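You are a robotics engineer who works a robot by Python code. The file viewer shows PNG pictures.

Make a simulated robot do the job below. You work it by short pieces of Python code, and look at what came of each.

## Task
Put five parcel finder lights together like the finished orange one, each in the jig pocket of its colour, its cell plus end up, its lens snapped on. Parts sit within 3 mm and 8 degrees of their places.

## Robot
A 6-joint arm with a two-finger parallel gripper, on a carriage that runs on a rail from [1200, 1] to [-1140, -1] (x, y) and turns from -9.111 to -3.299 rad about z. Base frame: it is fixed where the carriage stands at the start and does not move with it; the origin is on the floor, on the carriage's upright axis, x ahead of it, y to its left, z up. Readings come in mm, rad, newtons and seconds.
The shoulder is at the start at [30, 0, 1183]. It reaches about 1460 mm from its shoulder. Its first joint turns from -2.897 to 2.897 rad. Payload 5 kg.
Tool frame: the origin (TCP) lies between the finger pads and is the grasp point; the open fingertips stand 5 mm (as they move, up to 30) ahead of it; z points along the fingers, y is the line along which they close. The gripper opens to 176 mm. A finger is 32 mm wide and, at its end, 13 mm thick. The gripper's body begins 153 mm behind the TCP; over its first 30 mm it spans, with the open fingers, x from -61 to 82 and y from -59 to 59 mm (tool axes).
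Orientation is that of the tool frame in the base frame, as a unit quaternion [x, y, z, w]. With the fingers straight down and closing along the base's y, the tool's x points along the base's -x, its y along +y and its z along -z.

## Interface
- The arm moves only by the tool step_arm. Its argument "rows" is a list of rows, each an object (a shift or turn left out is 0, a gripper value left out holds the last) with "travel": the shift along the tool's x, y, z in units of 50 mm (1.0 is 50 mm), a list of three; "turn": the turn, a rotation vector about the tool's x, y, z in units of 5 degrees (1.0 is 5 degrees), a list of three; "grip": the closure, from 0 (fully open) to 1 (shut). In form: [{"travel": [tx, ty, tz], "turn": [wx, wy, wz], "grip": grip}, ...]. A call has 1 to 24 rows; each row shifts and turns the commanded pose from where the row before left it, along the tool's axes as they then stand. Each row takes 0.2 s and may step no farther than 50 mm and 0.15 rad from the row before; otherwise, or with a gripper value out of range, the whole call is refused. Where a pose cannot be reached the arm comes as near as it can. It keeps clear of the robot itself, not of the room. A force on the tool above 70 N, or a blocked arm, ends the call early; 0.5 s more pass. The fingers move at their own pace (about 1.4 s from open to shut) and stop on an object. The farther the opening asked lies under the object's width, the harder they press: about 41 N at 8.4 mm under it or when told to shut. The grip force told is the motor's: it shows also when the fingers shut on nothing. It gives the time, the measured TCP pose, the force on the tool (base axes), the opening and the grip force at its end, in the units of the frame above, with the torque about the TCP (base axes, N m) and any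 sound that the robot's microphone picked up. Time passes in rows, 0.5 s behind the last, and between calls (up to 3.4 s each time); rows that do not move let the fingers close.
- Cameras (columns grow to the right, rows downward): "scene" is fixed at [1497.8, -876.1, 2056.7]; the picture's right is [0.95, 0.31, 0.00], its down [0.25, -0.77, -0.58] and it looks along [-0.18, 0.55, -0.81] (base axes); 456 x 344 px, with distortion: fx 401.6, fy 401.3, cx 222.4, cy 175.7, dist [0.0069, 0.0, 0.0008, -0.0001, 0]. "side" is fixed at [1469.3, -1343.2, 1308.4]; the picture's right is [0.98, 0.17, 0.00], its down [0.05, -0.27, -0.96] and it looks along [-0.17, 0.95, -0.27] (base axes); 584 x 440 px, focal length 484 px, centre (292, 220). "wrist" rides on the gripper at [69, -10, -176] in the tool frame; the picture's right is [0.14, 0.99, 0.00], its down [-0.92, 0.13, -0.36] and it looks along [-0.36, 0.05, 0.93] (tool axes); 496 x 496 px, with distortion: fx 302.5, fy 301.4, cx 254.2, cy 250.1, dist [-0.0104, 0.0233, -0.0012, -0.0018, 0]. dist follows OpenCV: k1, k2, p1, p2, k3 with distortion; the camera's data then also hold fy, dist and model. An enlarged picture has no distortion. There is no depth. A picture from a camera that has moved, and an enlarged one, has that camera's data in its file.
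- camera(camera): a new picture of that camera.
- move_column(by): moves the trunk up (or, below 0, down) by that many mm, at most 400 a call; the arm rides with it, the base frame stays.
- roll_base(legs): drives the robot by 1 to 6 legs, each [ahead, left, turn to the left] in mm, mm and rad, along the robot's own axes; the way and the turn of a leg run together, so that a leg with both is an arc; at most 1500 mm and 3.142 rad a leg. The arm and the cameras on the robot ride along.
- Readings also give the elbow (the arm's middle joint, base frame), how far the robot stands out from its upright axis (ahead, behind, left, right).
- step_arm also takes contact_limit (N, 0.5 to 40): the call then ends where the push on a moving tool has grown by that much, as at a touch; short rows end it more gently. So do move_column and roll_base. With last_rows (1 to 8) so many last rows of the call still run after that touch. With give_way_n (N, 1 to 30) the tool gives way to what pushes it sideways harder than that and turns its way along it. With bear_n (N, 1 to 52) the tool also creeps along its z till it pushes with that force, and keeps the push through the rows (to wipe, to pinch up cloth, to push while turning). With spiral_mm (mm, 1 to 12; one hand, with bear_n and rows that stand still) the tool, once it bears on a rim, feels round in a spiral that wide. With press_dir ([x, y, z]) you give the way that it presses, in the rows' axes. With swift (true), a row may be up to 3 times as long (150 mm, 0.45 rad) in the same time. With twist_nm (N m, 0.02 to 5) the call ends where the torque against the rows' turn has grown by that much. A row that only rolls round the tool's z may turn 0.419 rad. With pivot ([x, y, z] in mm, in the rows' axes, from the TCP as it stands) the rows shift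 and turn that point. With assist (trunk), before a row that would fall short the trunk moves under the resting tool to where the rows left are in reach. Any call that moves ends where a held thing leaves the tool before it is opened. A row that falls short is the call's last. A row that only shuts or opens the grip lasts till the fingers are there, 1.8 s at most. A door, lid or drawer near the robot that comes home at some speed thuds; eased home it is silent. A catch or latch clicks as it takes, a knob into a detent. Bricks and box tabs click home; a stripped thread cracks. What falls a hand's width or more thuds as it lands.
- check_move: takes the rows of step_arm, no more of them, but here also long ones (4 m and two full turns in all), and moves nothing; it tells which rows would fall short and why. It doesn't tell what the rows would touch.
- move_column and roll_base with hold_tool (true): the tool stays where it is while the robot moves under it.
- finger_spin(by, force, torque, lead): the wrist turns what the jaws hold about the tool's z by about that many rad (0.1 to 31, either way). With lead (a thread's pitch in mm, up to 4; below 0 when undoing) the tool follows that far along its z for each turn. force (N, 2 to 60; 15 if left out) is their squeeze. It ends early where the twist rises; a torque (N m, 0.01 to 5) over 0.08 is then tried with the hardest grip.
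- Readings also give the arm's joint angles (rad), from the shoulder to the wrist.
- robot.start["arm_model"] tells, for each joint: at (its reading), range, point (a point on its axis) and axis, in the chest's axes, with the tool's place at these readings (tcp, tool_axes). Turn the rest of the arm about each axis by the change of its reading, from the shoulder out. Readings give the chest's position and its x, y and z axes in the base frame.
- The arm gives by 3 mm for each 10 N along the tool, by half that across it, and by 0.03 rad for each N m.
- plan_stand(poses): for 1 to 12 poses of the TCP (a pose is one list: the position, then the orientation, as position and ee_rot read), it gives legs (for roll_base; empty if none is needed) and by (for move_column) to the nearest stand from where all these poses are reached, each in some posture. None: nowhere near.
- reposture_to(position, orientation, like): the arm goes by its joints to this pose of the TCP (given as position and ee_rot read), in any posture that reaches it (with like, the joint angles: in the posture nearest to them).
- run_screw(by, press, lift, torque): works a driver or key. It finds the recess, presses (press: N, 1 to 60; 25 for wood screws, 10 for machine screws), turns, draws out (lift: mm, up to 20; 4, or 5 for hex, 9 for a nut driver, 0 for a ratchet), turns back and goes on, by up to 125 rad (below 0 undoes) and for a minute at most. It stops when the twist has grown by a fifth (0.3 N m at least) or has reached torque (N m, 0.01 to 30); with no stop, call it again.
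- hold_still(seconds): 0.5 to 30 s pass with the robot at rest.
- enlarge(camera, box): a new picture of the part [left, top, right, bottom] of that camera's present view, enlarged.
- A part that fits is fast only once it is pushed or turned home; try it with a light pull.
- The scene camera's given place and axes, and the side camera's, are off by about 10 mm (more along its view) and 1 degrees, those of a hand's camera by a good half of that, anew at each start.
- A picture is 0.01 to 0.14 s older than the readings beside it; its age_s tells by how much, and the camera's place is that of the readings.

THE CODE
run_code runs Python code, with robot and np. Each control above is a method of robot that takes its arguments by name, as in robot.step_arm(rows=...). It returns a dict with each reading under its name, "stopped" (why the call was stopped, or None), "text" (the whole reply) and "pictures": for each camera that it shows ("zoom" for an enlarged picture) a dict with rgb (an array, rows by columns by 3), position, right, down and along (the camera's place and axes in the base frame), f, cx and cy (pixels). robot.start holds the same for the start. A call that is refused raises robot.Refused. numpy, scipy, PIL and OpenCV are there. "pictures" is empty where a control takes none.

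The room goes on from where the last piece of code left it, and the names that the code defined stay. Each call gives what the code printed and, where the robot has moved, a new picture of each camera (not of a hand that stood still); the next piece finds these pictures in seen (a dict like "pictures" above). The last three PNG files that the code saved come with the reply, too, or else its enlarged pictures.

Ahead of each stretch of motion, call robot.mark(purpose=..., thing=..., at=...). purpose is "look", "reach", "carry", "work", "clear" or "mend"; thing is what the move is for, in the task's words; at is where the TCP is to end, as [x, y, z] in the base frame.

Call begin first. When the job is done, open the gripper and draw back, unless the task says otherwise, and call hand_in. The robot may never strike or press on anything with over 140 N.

Request:
begin()

```text
The code runs in /workdir/runs/start0.
time: 0.0
position: [635.7, -216.8, 1021.1]
ee_rot: [0.0, 1.0, 0.0, 0.0]
wrist_force: [0.8, 0.6, 0.5]
moment: [0.0, -0.03, -0.02]
grip_width: 176.0
grip_force: 0.1
joint angles: [0.344, 0.506, 0.0, 2.075, 0.0, 0.56, -0.344]
elbow: [363.0, -116.9, 1731.5]
trunk travel left (down, up): [-150.0, 200.0]
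robot x, y, heading: [-2.7, 1.6, 0.001]
stands out: [1430.0, 1370.0, 339.0, 337.0]
chest position: [-0.0, -0.3, 1183.0]
chest axes: [[1.0, 0.0, 0.0], [0.0, 1.0, 0.0], [0.0, 0.0, 1.0]]
at 0 s; pictures: scene, wrist, side
```

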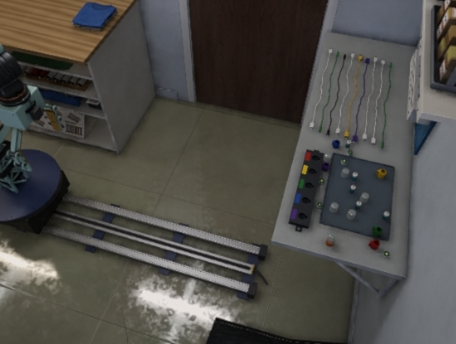

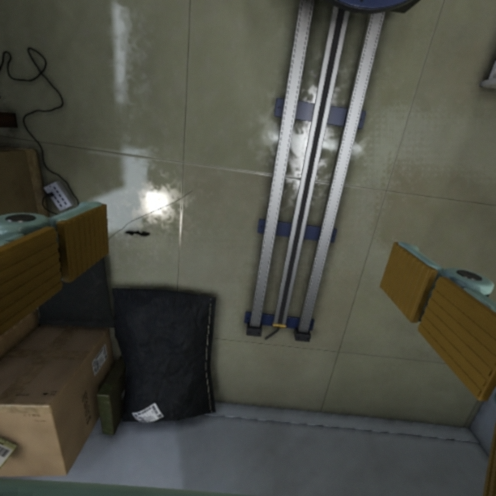

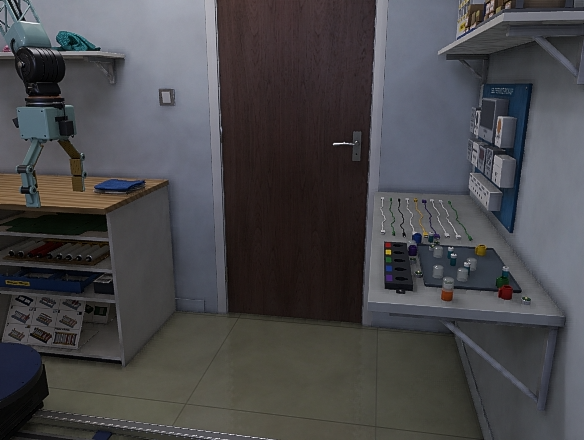

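```python
from PIL import Image
import cv2
print(robot.start.keys())
for k,v in robot.start.items():
    if k not in ('pictures','text'): print(k, v)
for c,p in robot.start['pictures'].items():
    print(c,{k:(v if k!='rgb' else v.shape) for k,v in p.items()})
a=robot.enlarge(camera='scene',box=[280,130,410,270])
b=robot.enlarge(camera='side',box=[370,220,540,320])
print(a['text']); 
print({k:(v if k!='rgb' else v.shape) for k,v in a['pictures']['zoom'].items()})
print({k:(v if k!='rgb' else v.shape) for k,v in b['pictures']['zoom'].items()})
```

```text
dict_keys(['stopped', 'text', 'time', 'position', 'ee_rot', 'wrist_force', 'moment', 'grip_width', 'grip_force', 'joint angles', 'elbow', 'trunk travel left (down, up)', 'robot x, y, heading', 'stands out', 'chest position', 'chest axes', 'pictures', 'arm_model'])
stopped None
time 0.0
position [635.7, -216.8, 1021.1]
ee_rot [0.0, 1.0, 0.0, 0.0]
wrist_force [0.8, 0.6, 0.5]
moment [0.0, -0.03, -0.02]
grip_width 176.0
grip_force 0.1
joint angles [0.344, 0.506, 0.0, 2.075, 0.0, 0.56, -0.344]
elbow [363.0, -116.9, 1731.5]
trunk travel left (down, up) [-150.0, 200.0]
robot x, y, heading [-2.7, 1.6, 0.001]
stands out [1430.0, 1370.0, 339.0, 337.0]
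chest position [-0.0, -0.3, 1183.0]
chest axes [[1.0, 0.0, 0.0], [0.0, 1.0, 0.0], [0.0, 0.0, 1.0]]
arm_model {'at': [0.34453, 0.50702, 0.0, 2.07432, -0.00017, 0.5599, -0.34418], 'range': [[-2.86234, 2.86234], [-1.46608, 2.05949], [0.0, 0.0], [0.03491, 2.56563], [-2.86234, 2.86234], [-2.00713, 2.00713], [-3.00197, 3.00197]], 'point': [[30.0, 0.0, -178.0], [30.0, 0.0, 0.0], [119.1, -32.0, 170.4], [363.9, -119.8, 546.1], [475.1, -159.7, 442.4], [635.1, -217.1, 171.5], [635.1, -217.1, 101.5]], 'axis': [[0.0, 0.0, -1.0], [0.3378, 0.9412, 0.0], [0.0, 0.0, 0.0], [0.3378, 0.9412, 0.0], [0.5002, -0.1795, -0.8471], [0.3376, 0.9413, -0.0001], [0.0004, -0.0003, -1.0]], 'slides': [False, False, False, False, False, False, False], 'tcp': [635.2, -217.2, -161.5], 'tool_axes': [[-1.0, 0.0001, -0.0004], [0.0001, 1.0, -0.0003], [0.0004, -0.0003, -1.0]]}
scene {'position': array([1497.8, -876.1, 2056.7]), 'right': array([0.952 , 0.3062, 0.    ]), 'down': array([ 0.249 , -0.774 , -0.5822]), 'along': array([-0.1783,  0.5542, -0.8131]), 'f': 401.6, 'cx': 222.4, 'cy': 175.7, 'fy': 401.3, 'dist': array([ 0.0069,  0.    ,  0.0008, -0.0001,  0.    ]), 'model': 'radial', 'age_s': 0.034, 'rgb': (344, 456, 3)}
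wrist {'position': array([ 565.8, -226.9, 1197.1]), 'right': array([-1.382e-01,  9.904e-01,  5.000e-04]), 'down': array([0.9228, 0.1286, 0.363 ]), 'along': array([ 0.3595,  0.0506, -0.9318]), 'f': 302.5, 'cx': 254.2, 'cy': 250.1, 'fy': 301.4, 'dist': array([-0.0104,  0.0233, -0.0012, -0.0018,  0.    ]), 'model': 'radial', 'age_s': 0.034, 'rgb': (496, 496, 3)}
side {'position': array([ 1469.3, -1343.2,  1308.4]), 'right': array([0.9849, 0.173 , 0.    ]), 'down': array([ 0.0474, -0.2698, -0.9617]), 'along': array([-0.1664,  0.9472, -0.274 ]), 'f': 483.9, 'cx': 292.0, 'cy': 220.0, 'age_s': 0.026, 'rgb': (440, 584, 3)}
2.48 times; it has an f, cx and cy of its own
{'position': array([1497.8, -876.1, 2056.7]), 'right': array([0.952 , 0.3062, 0.    ]), 'down': array([ 0.249 , -0.774 , -0.5822]), 'along': array([-0.1783,  0.5542, -0.8131]), 'f': 994.8, 'cx': -75.5, 'cy': 113.2, 'age_s': 0.034, 'rgb': (347, 456, 3)}
{'position': array([ 1469.3, -1343.2,  1308.4]), 'right': array([0.9849, 0.173 , 0.    ]), 'down': array([ 0.0474, -0.2698, -0.9617]), 'along': array([-0.1664,  0.9472, -0.274 ]), 'f': 1662.4, 'cx': -268.0, 'cy': 48.2, 'age_s': 0.026, 'rgb': (440, 584, 3)}
at 0 s; pictures: 002_zoom.png, 003_zoom.png
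```

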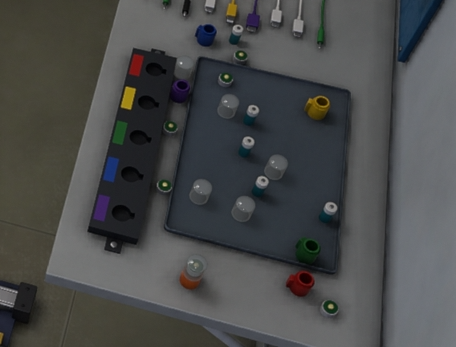

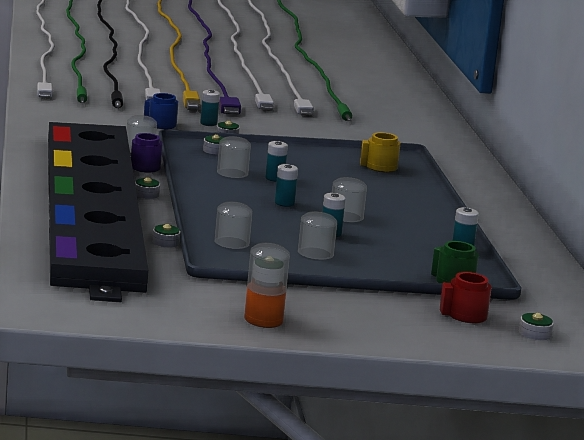

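```python
def save(name,rgb,s=1):
    im=Image.fromarray(np.asarray(rgb).astype(np.uint8))
    if s!=1: im=im.resize((int(im.width*s),int(im.height*s)),Image.BICUBIC)
    im.save(name)
Z={}
def zoom(cam,box,name,s=1.6):
    r=robot.enlarge(camera=cam,box=box)
    p=r['pictures']['zoom']; Z[name]=p
    save(name+'.png',p['rgb'],s)
    return p
zoom('side',[425,255,525,330],'s1',1.7)
zoom('side',[375,225,473,299],'s2',1.7)
zoom('side',[440,230,538,304],'s3',1.7)
```

```text
at 0 s; pictures: s1.png, s2.png, s3.png
```

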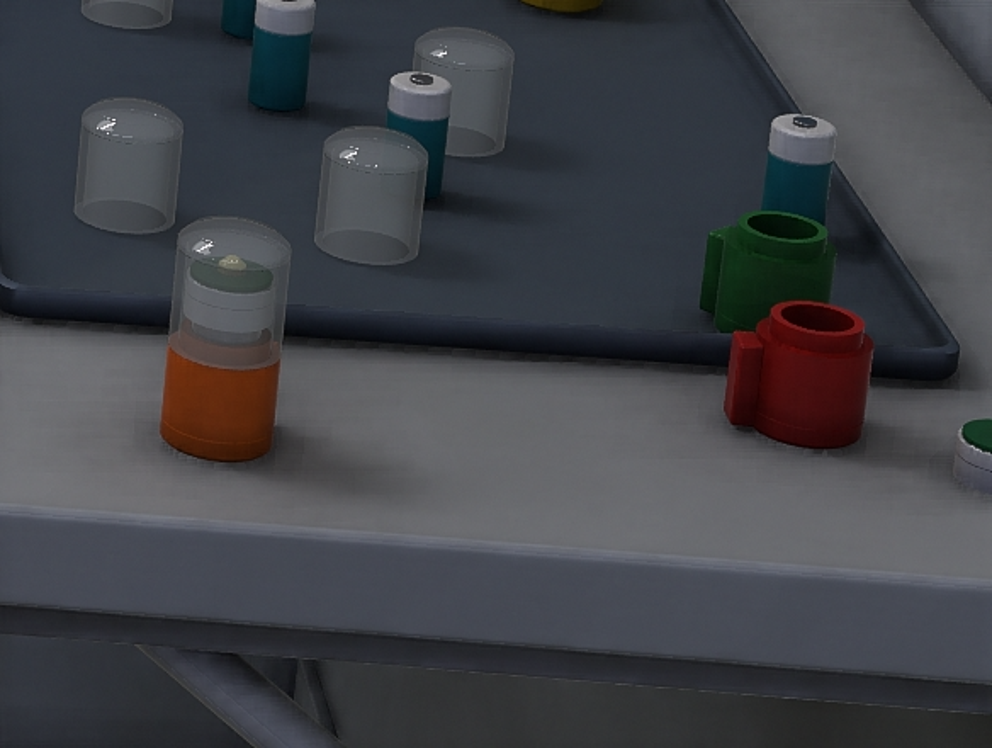

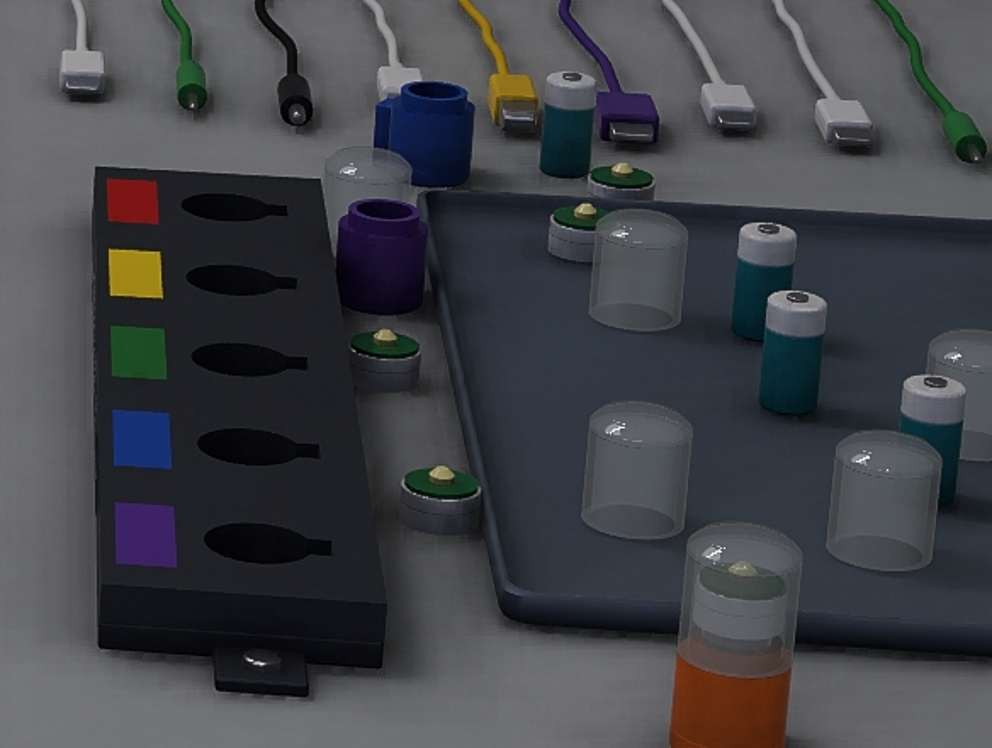

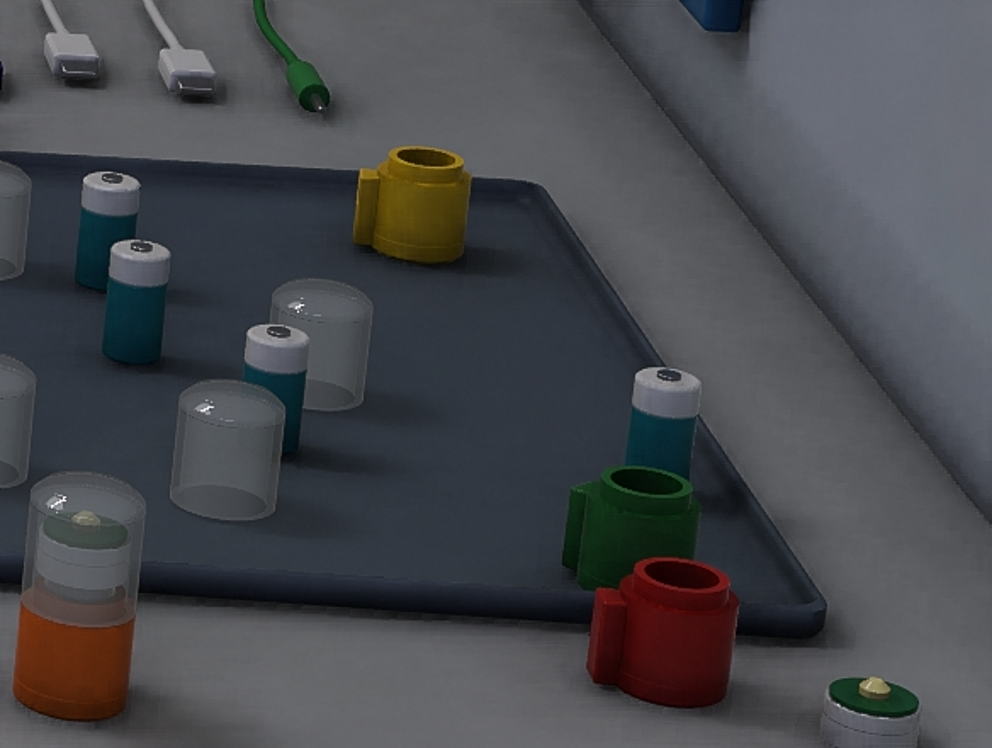

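```python
zoom('scene',[285,135,365,195],'c1',2.1)
zoom('scene',[280,185,360,245],'c2',2.1)
zoom('scene',[320,200,400,260],'c3',2.1)
```

```text
at 0 s; pictures: c1.png, c2.png, c3.png
```

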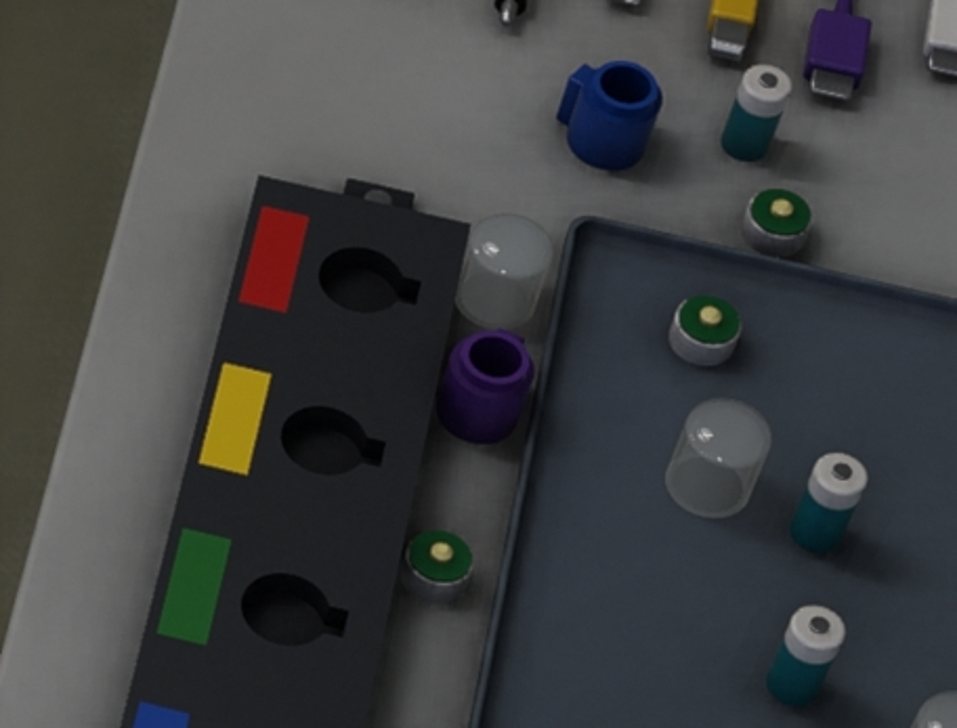

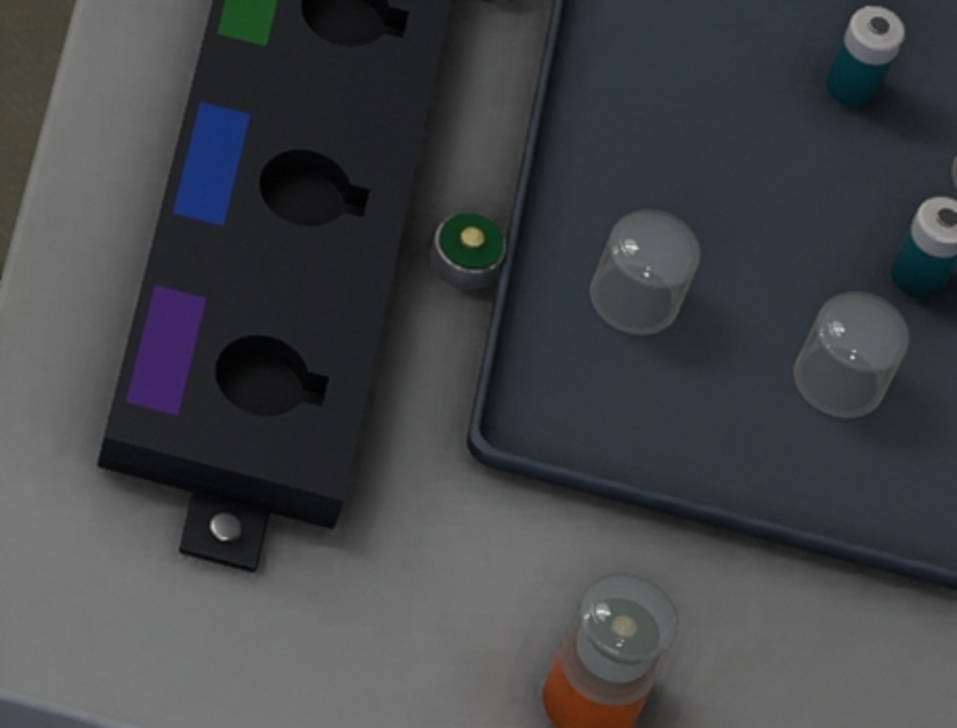

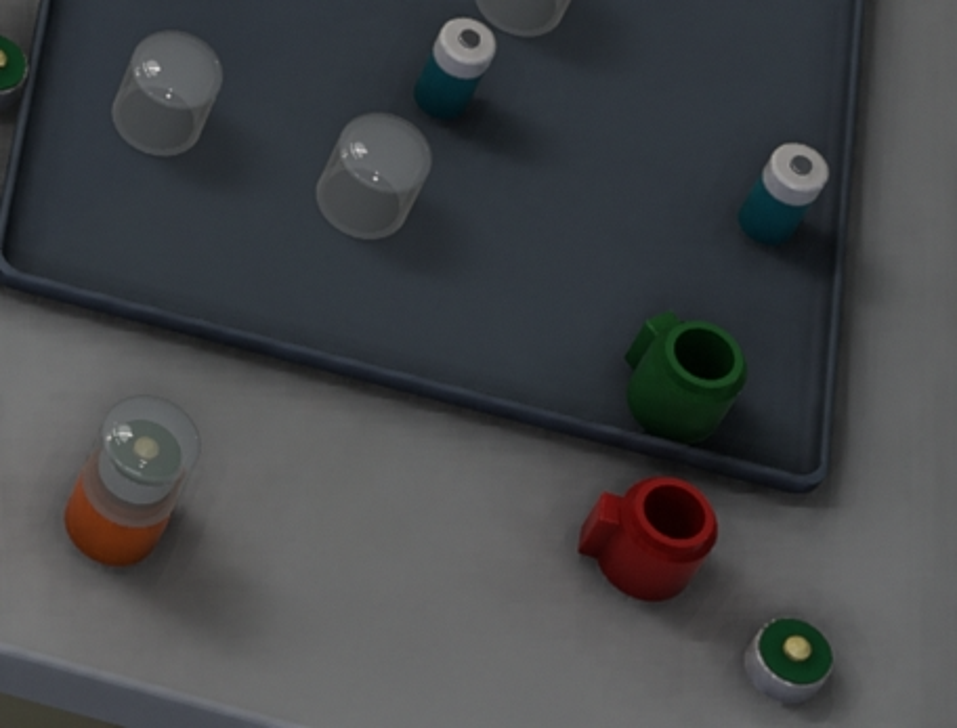

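```python
zoom('scene',[330,150,410,210],'c4',2.1)
zoom('side',[424,268,472,308],'s4',1.7)
zoom('side',[330,0,584,330],'s5',1.7)
```

```text
at 0 s; pictures: c4.png, s4.png, s5.png
```

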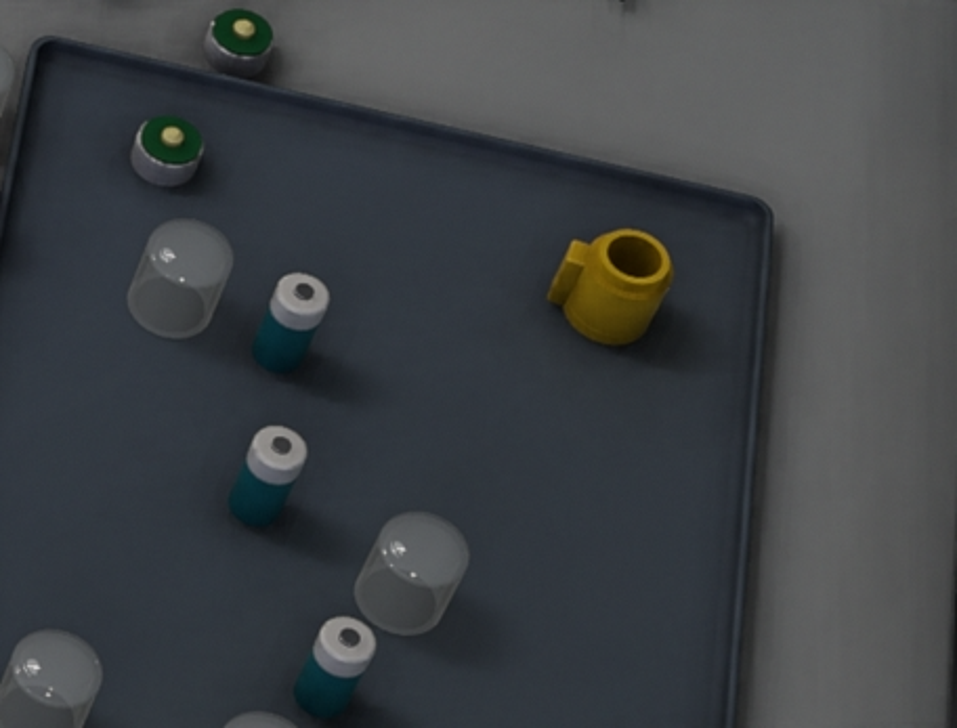

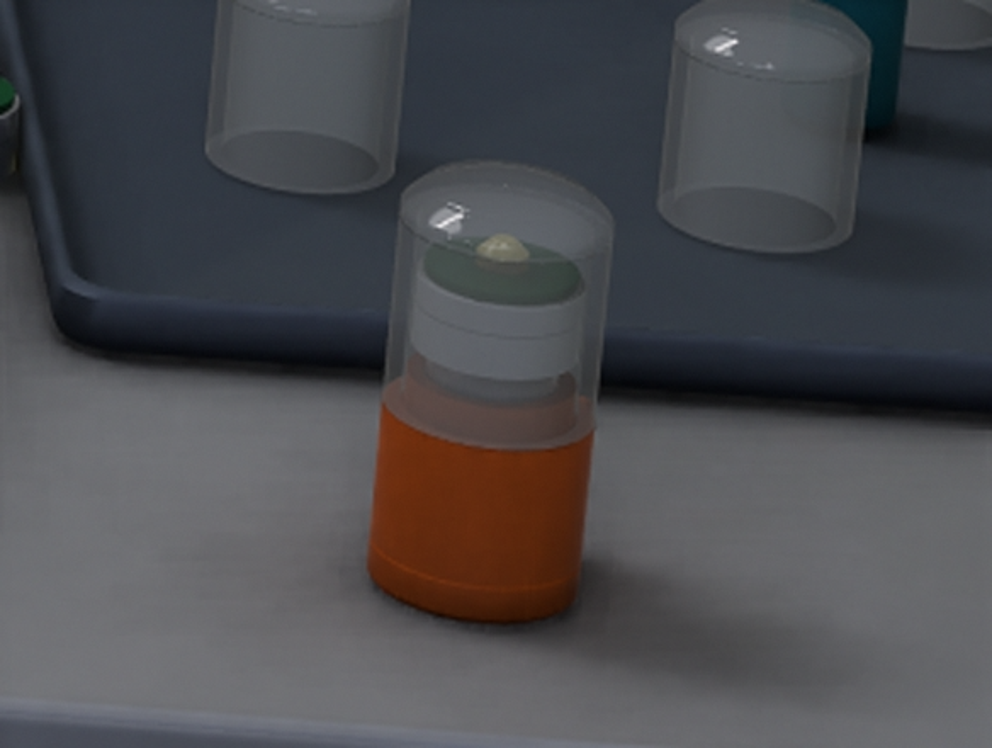

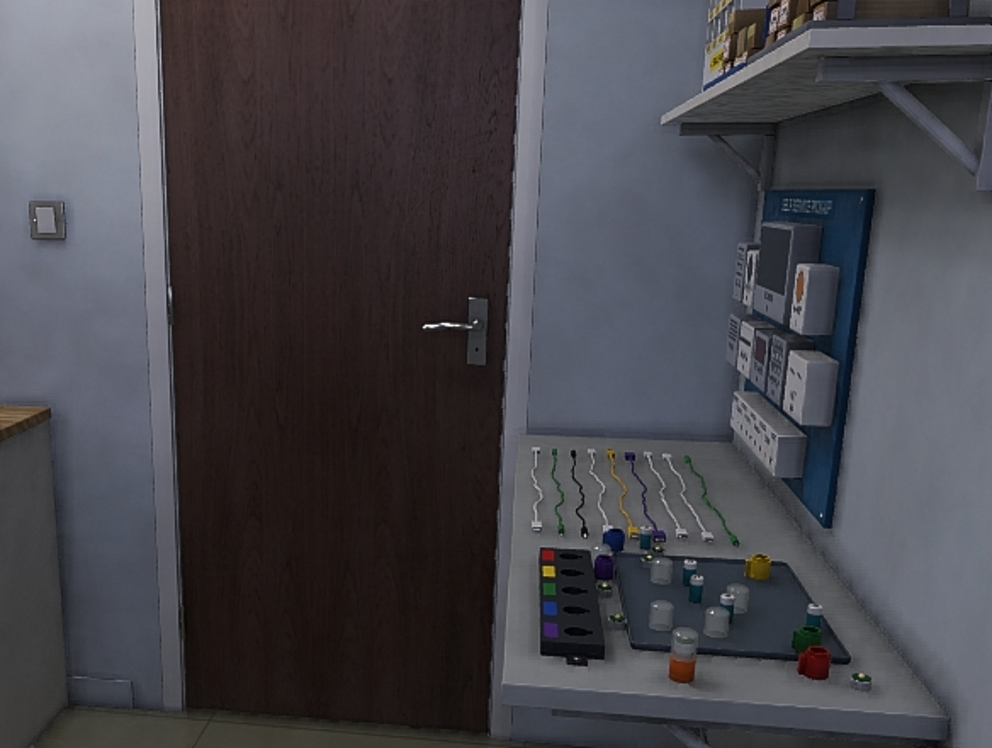

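```python
SC={'s1':1.7,'s2':1.7,'s3':1.7,'s4':1.7,'s5':1.7,'c1':2.1,'c2':2.1,'c3':2.1,'c4':2.1}
def ray(p,u,v):
    x=(u-p['cx'])/p['f']; y=(v-p['cy'])/p.get('fy',p['f'])
    if 'dist' in p:
        q=cv2.undistortPoints(np.array([[[x,y]]],float),np.eye(3),np.array(p['dist'],float))[0,0]; x,y=q
    d=np.array(p['right'])*x+np.array(p['down'])*y+np.array(p['along'])
    return np.array(p['position'],float),d/np.linalg.norm(d)
def zr(n,u,v):
    s=SC[n]; return ray(Z[n],(u+.5)/s-.5,(v+.5)/s-.5)
def tri(rs):
    A=np.zeros((3,3));b=np.zeros(3)
    for o,d in rs:
        M=np.eye(3)-np.outer(d,d);A+=M;b+=M@o
    X=np.linalg.solve(A,b)
    return X,[np.linalg.norm(np.cross(X-o,d)) for o,d in rs]
F={
'p_red':(('c1',361,279),('s2',227,207)),
'p_yellow':(('c1',325,440),('s2',234,280)),
'p_green':(('c1',286,608),('s2',240,359)),
'p_blue':(('c2',305,187),('s2',246,446)),
'p_purple':(('c2',262,374),('s2',257,543)),
'cA':(('c1',768,79),('s2',572,76)),
'cB':(('c1',842,471),('s2',769,229)),
'cC':(('c1',820,626),('s2',798,297)),
'cD':(('c3',469,38),('s2',936,382)),
'cE':(('c3',800,165),('s1',804,122)),
'l1':(('c1',782,208),('s2',622,169)),
'l2':(('c1',710,316),('s2',587,210)),
'l3':(('c1',441,552),('s2',385,336)),
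'l4':(('c2',472,237),('s2',442,474)),
'l5':(('c3',797,648),('s3',874,688)),
'h_blue':(('c1',627,82),('s2',434,91)),
'h_purple':(('c1',495,355),('s2',383,210)),
'h_yellow':(('c4',635,255),('s3',427,157)),
'h_green':(('c3',704,353),('s1',783,226)),
'h_red':(('c3',673,511),('s1',817,316)),
'orangeLED':(('c3',146,448),('s1',232,263)),
'screw':(('c2',225,526),('s2',262,659)),
'jigcornerA':(('c1',259,176),('s2',96,167)),
'jigcornerB':(('c1',470,224),('s2',321,179)),
'jigcornerC':(('c2',105,438),('s2',100,587)),
'jigcornerD':(('c2',345,501),('s2',386,604)),
'jigcornerDb':(('c2',334,527),('s2',382,667)),
'dome1':(('c1',510,247),('s2',367,162)),
'dome2':(('c1',726,432),('s2',641,227)),
'dome3':(('c2',653,246),('s2',640,420)),
'dome4':(('c2',860,330),('s2',888,450)),
'dome5':(('c4',422,548),('s3',323,297)),
}
P0={}
for k,fs in F.items():
    X,e=tri([zr(*f) for f in fs]);P0[k]=X;print(k,X.round(1),np.round(e,1))
```

```text
p_red [1547.3  176.   800.5] [1. 1.]
p_yellow [1547.6  107.1  800.1] [0.6 0.6]
p_green [1547.4   38.4  799.8] [0.1 0.1]
p_blue [1547.2  -31.3  799.7] [0.4 0.4]
p_purple [1547.6 -100.2  799. ] [0.4 0.4]
cA [1663.2  290.9  815.3] [1.9 1.9]
cB [1706.2  131.1  817.9] [1.4 1.4]
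cC [1706.5   68.9  818.2] [1. 1.]
cD [1734.8    5.4  817.5] [1. 1.]
cE [1834.    -8.8  816.6] [1.4 1.4]
l1 [1677.5  253.8  795.2] [1.6 1.6]
l2 [1660.3  196.9  799.1] [1.6 1.6]
l3 [1591.2   78.2  795.2] [0.6 0.6]
l4 [1600.3  -30.1  794.6] [0.2 0.2]
l5 [1852.  -153.1  791.3] [0.7 0.7]
h_blue [1617.9  278.7  811.2] [1.3 1.3]
h_purple [1593.7  149.1  811.3] [0.8 0.8]
h_yellow [1806.8  181.3  813.8] [2.1 2.1]
h_green [1813.2  -79.1  812.9] [1. 1.]
h_red [1810.1 -131.1  809.3] [0.9 0.9]
orangeLED [1660.7 -167.9  828.3] [0. 0.]
screw [1547.9 -146.7  786. ] [0.4 0.4]
jigcornerA [1506.5  209.   800.7] [0.8 0.8]
jigcornerB [1578.1  210.5  800.3] [1.3 1.3]
jigcornerC [1506.8 -135.6  798.3] [1.1 1.1]
jigcornerD [1579.2 -134.9  798.7] [0.6 0.6]
jigcornerDb [1579.2 -134.   780.6] [0.4 0.4]
dome1 [1591.3  194.7  812. ] [1. 1.]
dome2 [1669.6  138.7  813.8] [1.4 1.4]
dome3 [1651.7  -29.6  814. ] [0.6 0.6]
dome4 [1715.4  -39.8  813.5] [1. 1.]
dome5 [1753.7   47.7  813.3] [1.5 1.5]
at 0 s; pictures: none, as the robot has not moved
```

```python
def onz(r,z):
    o,d=r; return o+d*(z-o[2])/d[2]
def onx(r,x):
    o,d=r; return o+d*(x-o[0])/d[0]
def proj(p,X):
    X=np.atleast_2d(X)-np.array(p['position'])
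    x=X@np.array(p['right']);y=X@np.array(p['down']);z=X@np.array(p['along'])
    x=x/z;y=y/z
    if 'dist' in p:
        k1,k2,p1,p2,k3=p['dist'];r2=x*x+y*y;c=1+k1*r2+k2*r2*r2+k3*r2**3
        x,y=x*c+2*p1*x*y+p2*(r2+2*x*x),y*c+p1*(r2+2*y*y)+2*p2*x*y
    return np.stack([p['f']*x+p['cx'],p.get('fy',p['f'])*y+p['cy']],-1)
S0=robot.start['pictures']
print('table corners',[onz(zr('s5',*q),780).round() for q in [(503,684),(947,715),(520,434),(735,442)]])
print('scene', [onz(ray(S0['scene'],*q),780).round() for q in [(272,238),(408,277),(326,33),(415,120)]])
for x in (1650,1700,1750): print('shelf',x,onx(zr('s5',662,119),x).round(),onx(zr('s5',808,30),x).round())
print('shelf corner', tri([zr('s5',808,28),ray(S0['scene'],417,108)]))
print('panel',[onx(zr('s5',*q),1915).round() for q in [(876,190),(830,527)]])
SC.update({'g1':1.7,'g2':2.1,'w0':1.8})
zoom('side',[0,90,130,220],'g1',1.7)
zoom('scene',[370,0,456,200],'g2',2.1)
save('w0.png',S0['wrist']['rgb'],1.8)
```

```text
table corners [array([1464., -218.,  780.]), array([1921., -213.,  780.]), array([1470., 1074.,  780.]), array([1926., 1074.,  780.])]
scene [array([1467., -209.,  780.]), array([1928., -210.,  780.]), array([1453., 1037.,  780.]), array([1922.,  533.,  780.])]
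shelf 1650 [1650.  388. 1402.] [1650. -491. 1411.]
shelf 1700 [1700.  866. 1428.] [1700. -256. 1440.]
shelf 1750 [1750. 1345. 1454.] [1750.  -20. 1468.]
shelf corner (array([1709.57900196, -171.02957833, 1450.65526915]), [np.float64(8.022402134221613), np.float64(8.022402134221235)])
panel [array([1915.,  255., 1304.]), array([1915.,  264.,  837.])]
at 0 s; pictures: g1.png, g2.png, w0.png
```

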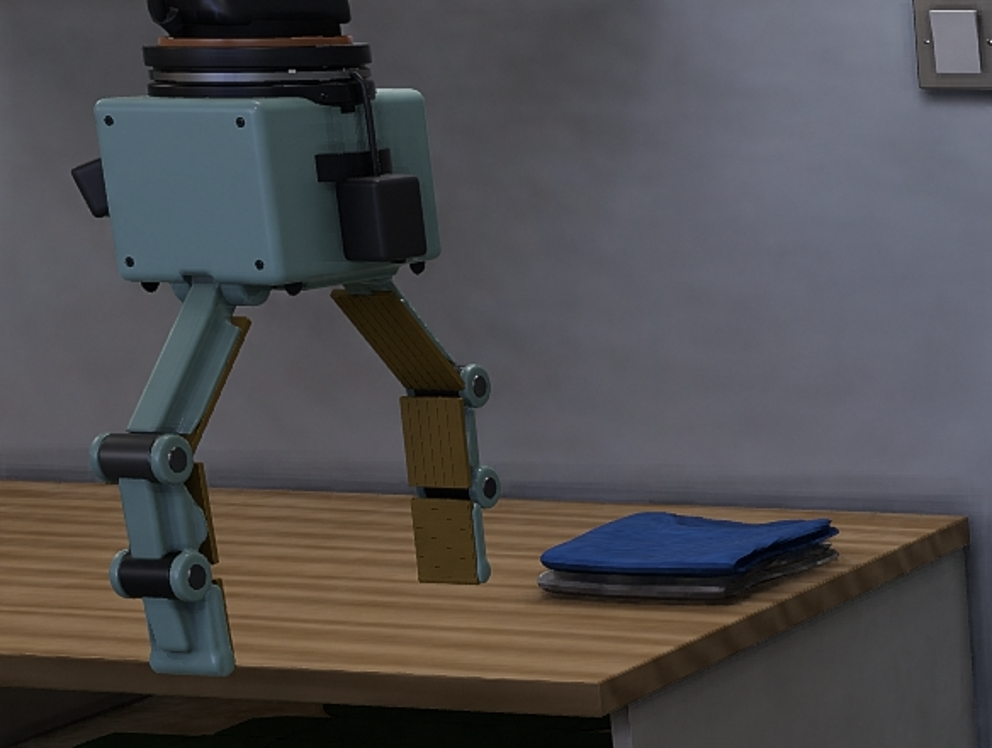

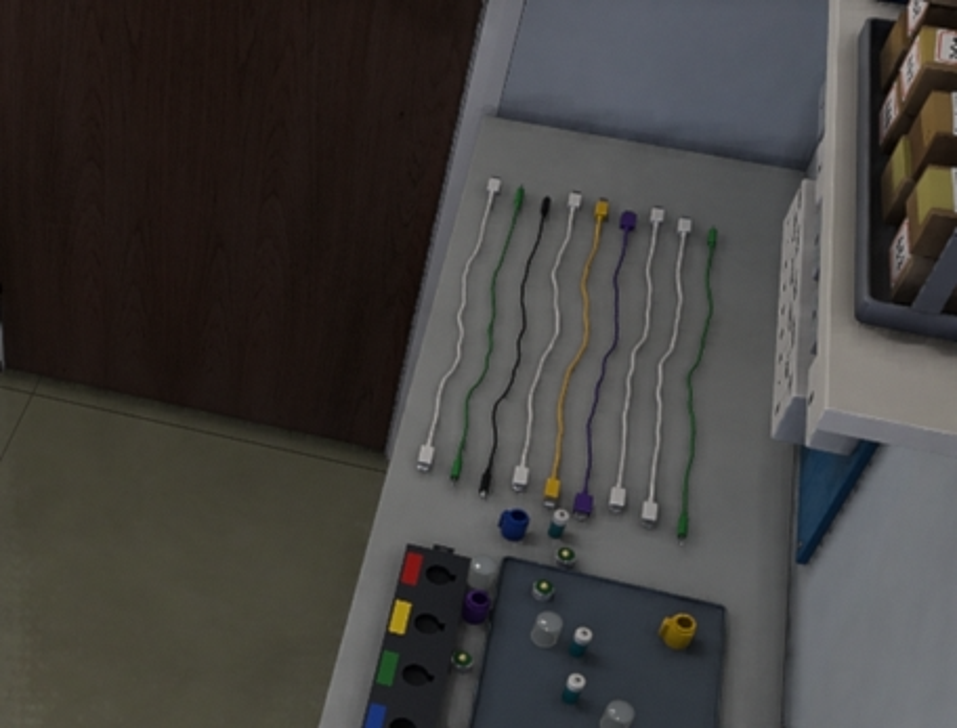

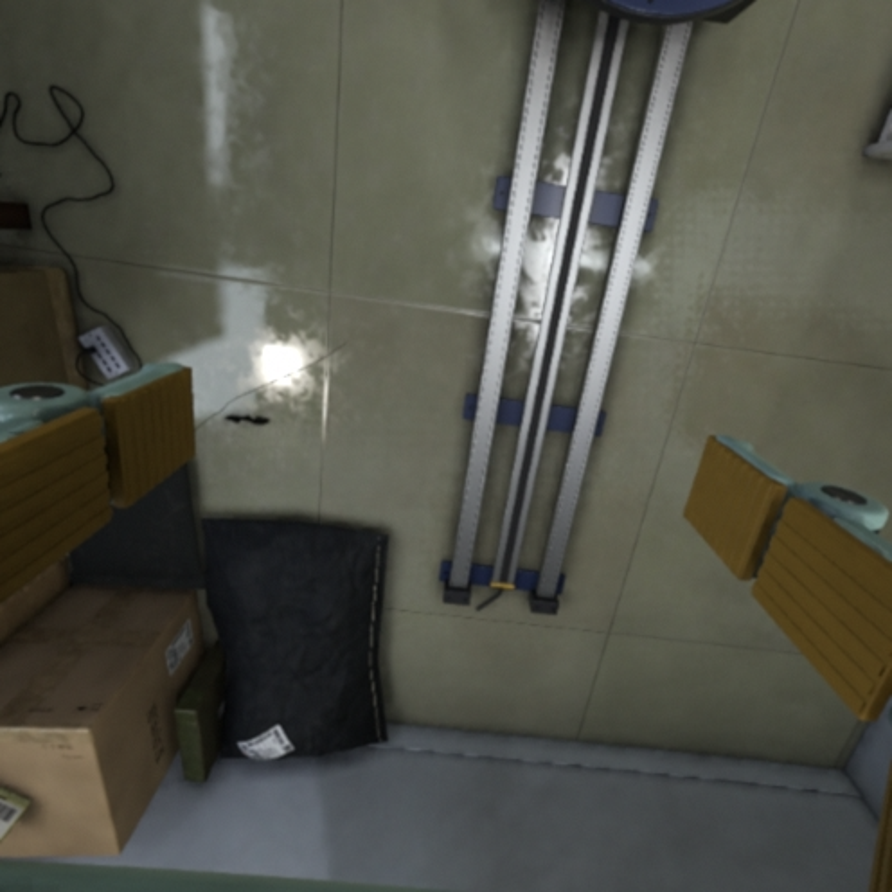

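```python
def ony(r,y):
    o,d=r; return o+d*(y-o[1])/d[1]
T0=np.array(robot.start['position'])
print('body near face', [(ony(zr('g1',*q),T0[1]-59)-T0).round() for q in [(97,100),(262,100),(122,282),(280,286)]])
print('body +x face', [(onx(zr('g1',*q),T0[0]+61)-T0).round() for q in [(262,100),(425,90),(441,255)]])
for y in (-15,-20,-25): print('box',y,[(ony(zr('g1',*q),T0[1]+y)-T0).round() for q in [(338,180),(372,180),(380,262)]],(ony(zr('g1',421,178),T0[1]-y)-T0).round())
print('tips',[(ony(zr('g1',*q),T0[1]+88)-T0).round(1) for q in [(418,582),(478,583),(412,498),(472,500)]])
print('tips near',[(ony(zr('g1',*q),T0[1]-98)-T0).round(1) for q in [(151,672),(222,676)]])
print('bracket',[onx(zr('s5',*q),1922).round() for q in [(990,190),(990,70)]], onx(zr('s5',818,70),1730).round())
SC.update({'g3':1.7,'g4':1.7})
zoom('side',[0,10,130,150],'g3',1.7)
zoom('side',[430,0,584,120],'g4',1.7)
```

```text
body near face [array([-30., -59., 229.]), array([ 47., -59., 229.]), array([-31., -59., 153.]), array([ 44., -59., 152.])]
body +x face [array([ 61., -78., 230.]), array([ 61.,  33., 229.]), array([ 61.,  30., 157.])]
box -15 [array([ 46., -15., 193.]), array([ 63., -15., 194.]), array([ 61., -15., 158.])] [ 66.  15. 192.]
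box -20 [array([ 50., -20., 194.]), array([ 66., -20., 194.]), array([ 65., -20., 159.])] [ 63.  20. 192.]
box -25 [array([ 53., -25., 194.]), array([ 70., -25., 194.]), array([ 68., -25., 159.])] [ 59.  25. 191.]
tips [array([-11.5,  88. ,  -9.9]), array([21. , 88. , -9.1]), array([-9. , 88. , 32.2]), array([23.2, 88. , 32.2])]
tips near [array([-14.3, -98. ,  -9. ]), array([ 19.6, -98. ,  -9.2])]
bracket [array([1922., -104., 1305.]), array([1922.,  -55., 1422.])] [1730. -175. 1414.]
at 0 s; pictures: g3.png, g4.png
```

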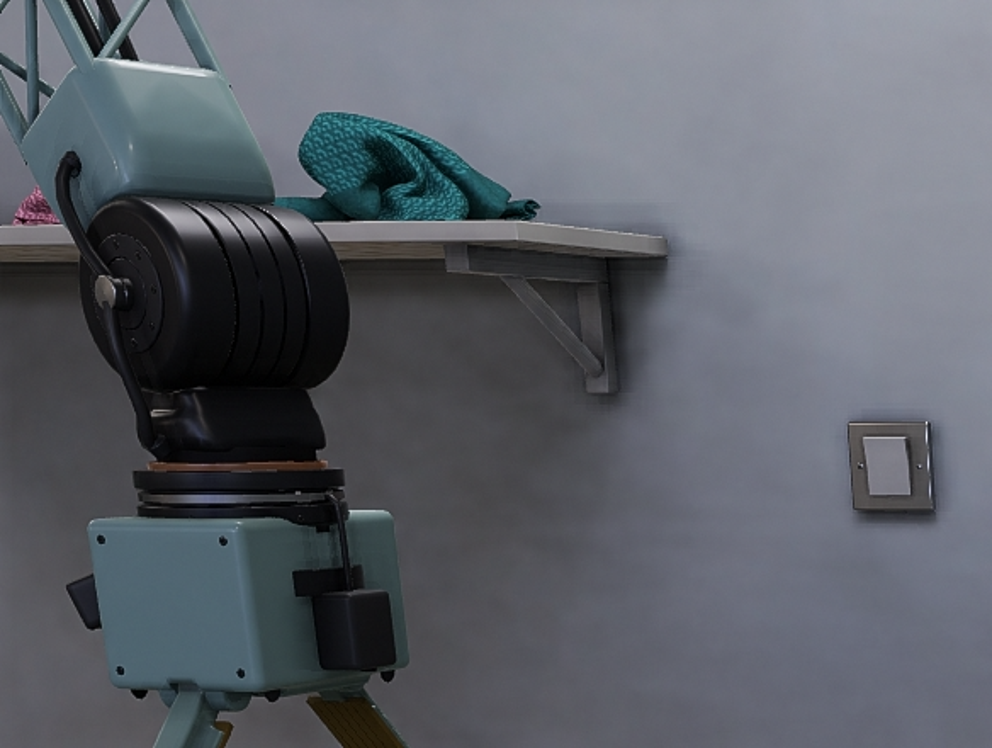

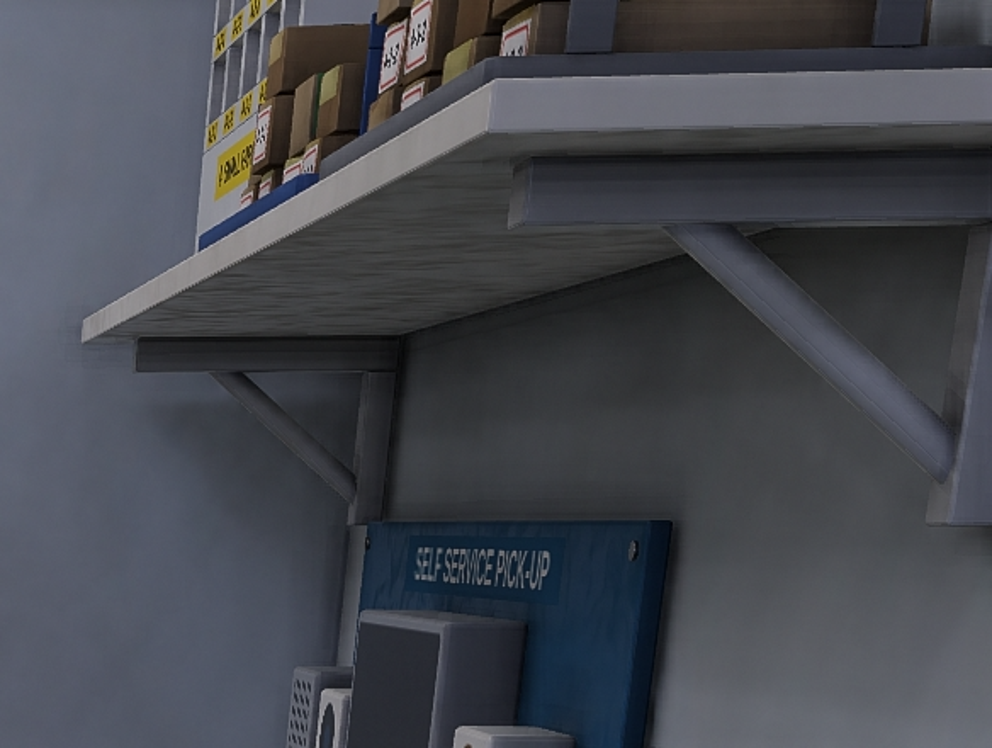

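```python
from scipy.spatial.transform import Rotation as Rot
def Rz(psi):  # tool pointing down, yaw psi (deg) from the default
    return Rot.from_euler('z',psi,degrees=True)*Rot.from_quat([0,1,0,0])
print(robot.plan_stand(poses=[[1852,-153,812,0,1,0,0],[1547,176,830,0,1,0,0],[1663,291,840,0,1,0,0]])['text'])
robot.mark(purpose='reach',thing='the bench with the jig and the housings',at=[1436,-217,1021])
r=robot.roll_base(legs=[[800,0,0]])
print(r['text']); last=r
```

```text
legs: [[973.9, 1.1, 0.0]]
by: 0.0
time: 4.7
position: [1440.3, -205.6, 1021.4]
ee_rot: [-0.008, 1.0, 0.0, 0.0]
wrist_force: [-0.4, 0.0, -0.1]
moment: [-0.05, -0.03, -0.01]
grip_width: 176.0
grip_force: 0.0
joint angles: [0.344, 0.508, 0.0, 2.073, 0.0, 0.56, -0.344]
elbow: [1168.9, -112.9, 1730.0]
trunk travel left (down, up): [-150.0, 200.0]
robot x, y, heading: [799.0, 1.1, 0.021]
stands out: [704.0, 2174.0, 339.0, 337.0]
chest position: [801.4, 1.8, 1183.0]
chest axes: [[0.9999, 0.0162, 0.0001], [-0.0162, 0.9999, -0.0002], [-0.0001, 0.0002, 1.0]]
at 5 s; pictures: scene, wrist, side
```

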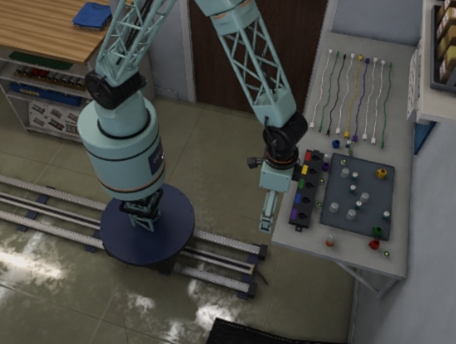

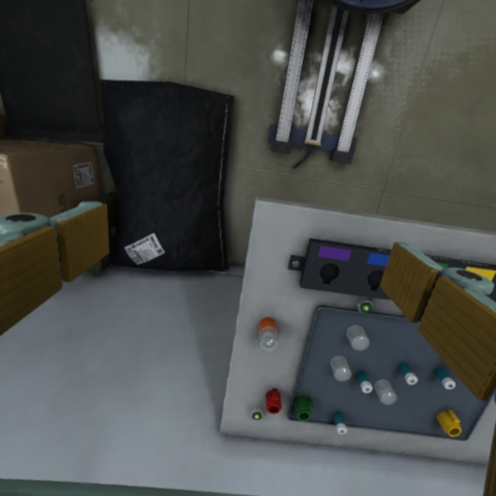

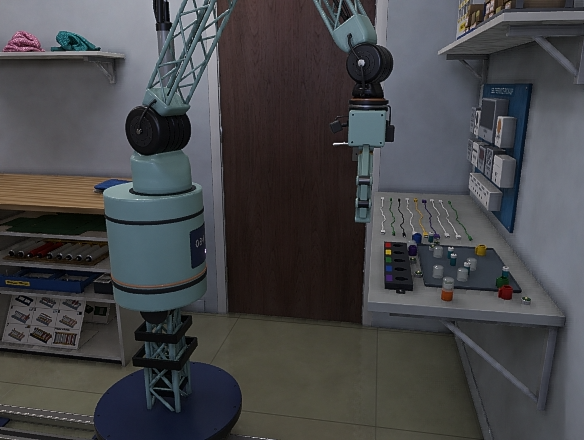

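```python
def pose_of(r): return np.array(r['position'],float),Rot.from_quat(r['ee_rot'])
def rows_between(p0,R0,p1,R1):
    return {'travel':list(R0.inv().apply(p1-p0)/50),'turn':list((R0.inv()*R1).as_rotvec()/np.radians(5))}
p,R=pose_of(last)
for tgt in ([1855,-153,808],[1855,-153,880],[1663,291,830],[1807,181,820]):
    print(tgt,robot.check_move(rows=[rows_between(p,R,np.array(tgt,float),Rz(0))])['text'])
a=robot.enlarge(camera='wrist',box=[280,230,400,350]);print(a['text'],{k:(v if k!='rgb' else v.shape) for k,v in a['pictures']['zoom'].items()})
SC.update({'w1':1.8,'w2':1.8,'w3':1.8})
zoom('wrist',[280,220,400,340],'w1',1.8)
zoom('wrist',[215,310,355,450],'w2',1.8)
zoom('wrist',[330,310,480,460],'w3',1.8)
```

```text
[1855, -153, 808] every row is in reach
[1855, -153, 880] every row is in reach
[1663, 291, 830] every row is in reach
[1807, 181, 820] every row is in reach
4.10 times; it has an f, cx and cy of its own {'position': array([1370.5, -216.4, 1197.5]), 'right': array([-1.544e-01,  9.880e-01, -8.000e-04]), 'down': array([0.9208, 0.1442, 0.3623]), 'along': array([ 0.3581,  0.0553, -0.9321]), 'f': 1241.7, 'cx': -105.7, 'cy': 82.6, 'age_s': 0.044, 'rgb': (496, 496, 3)}
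at 5 s; pictures: scene, wrist, side, w1.png, w2.png, w3.png
```

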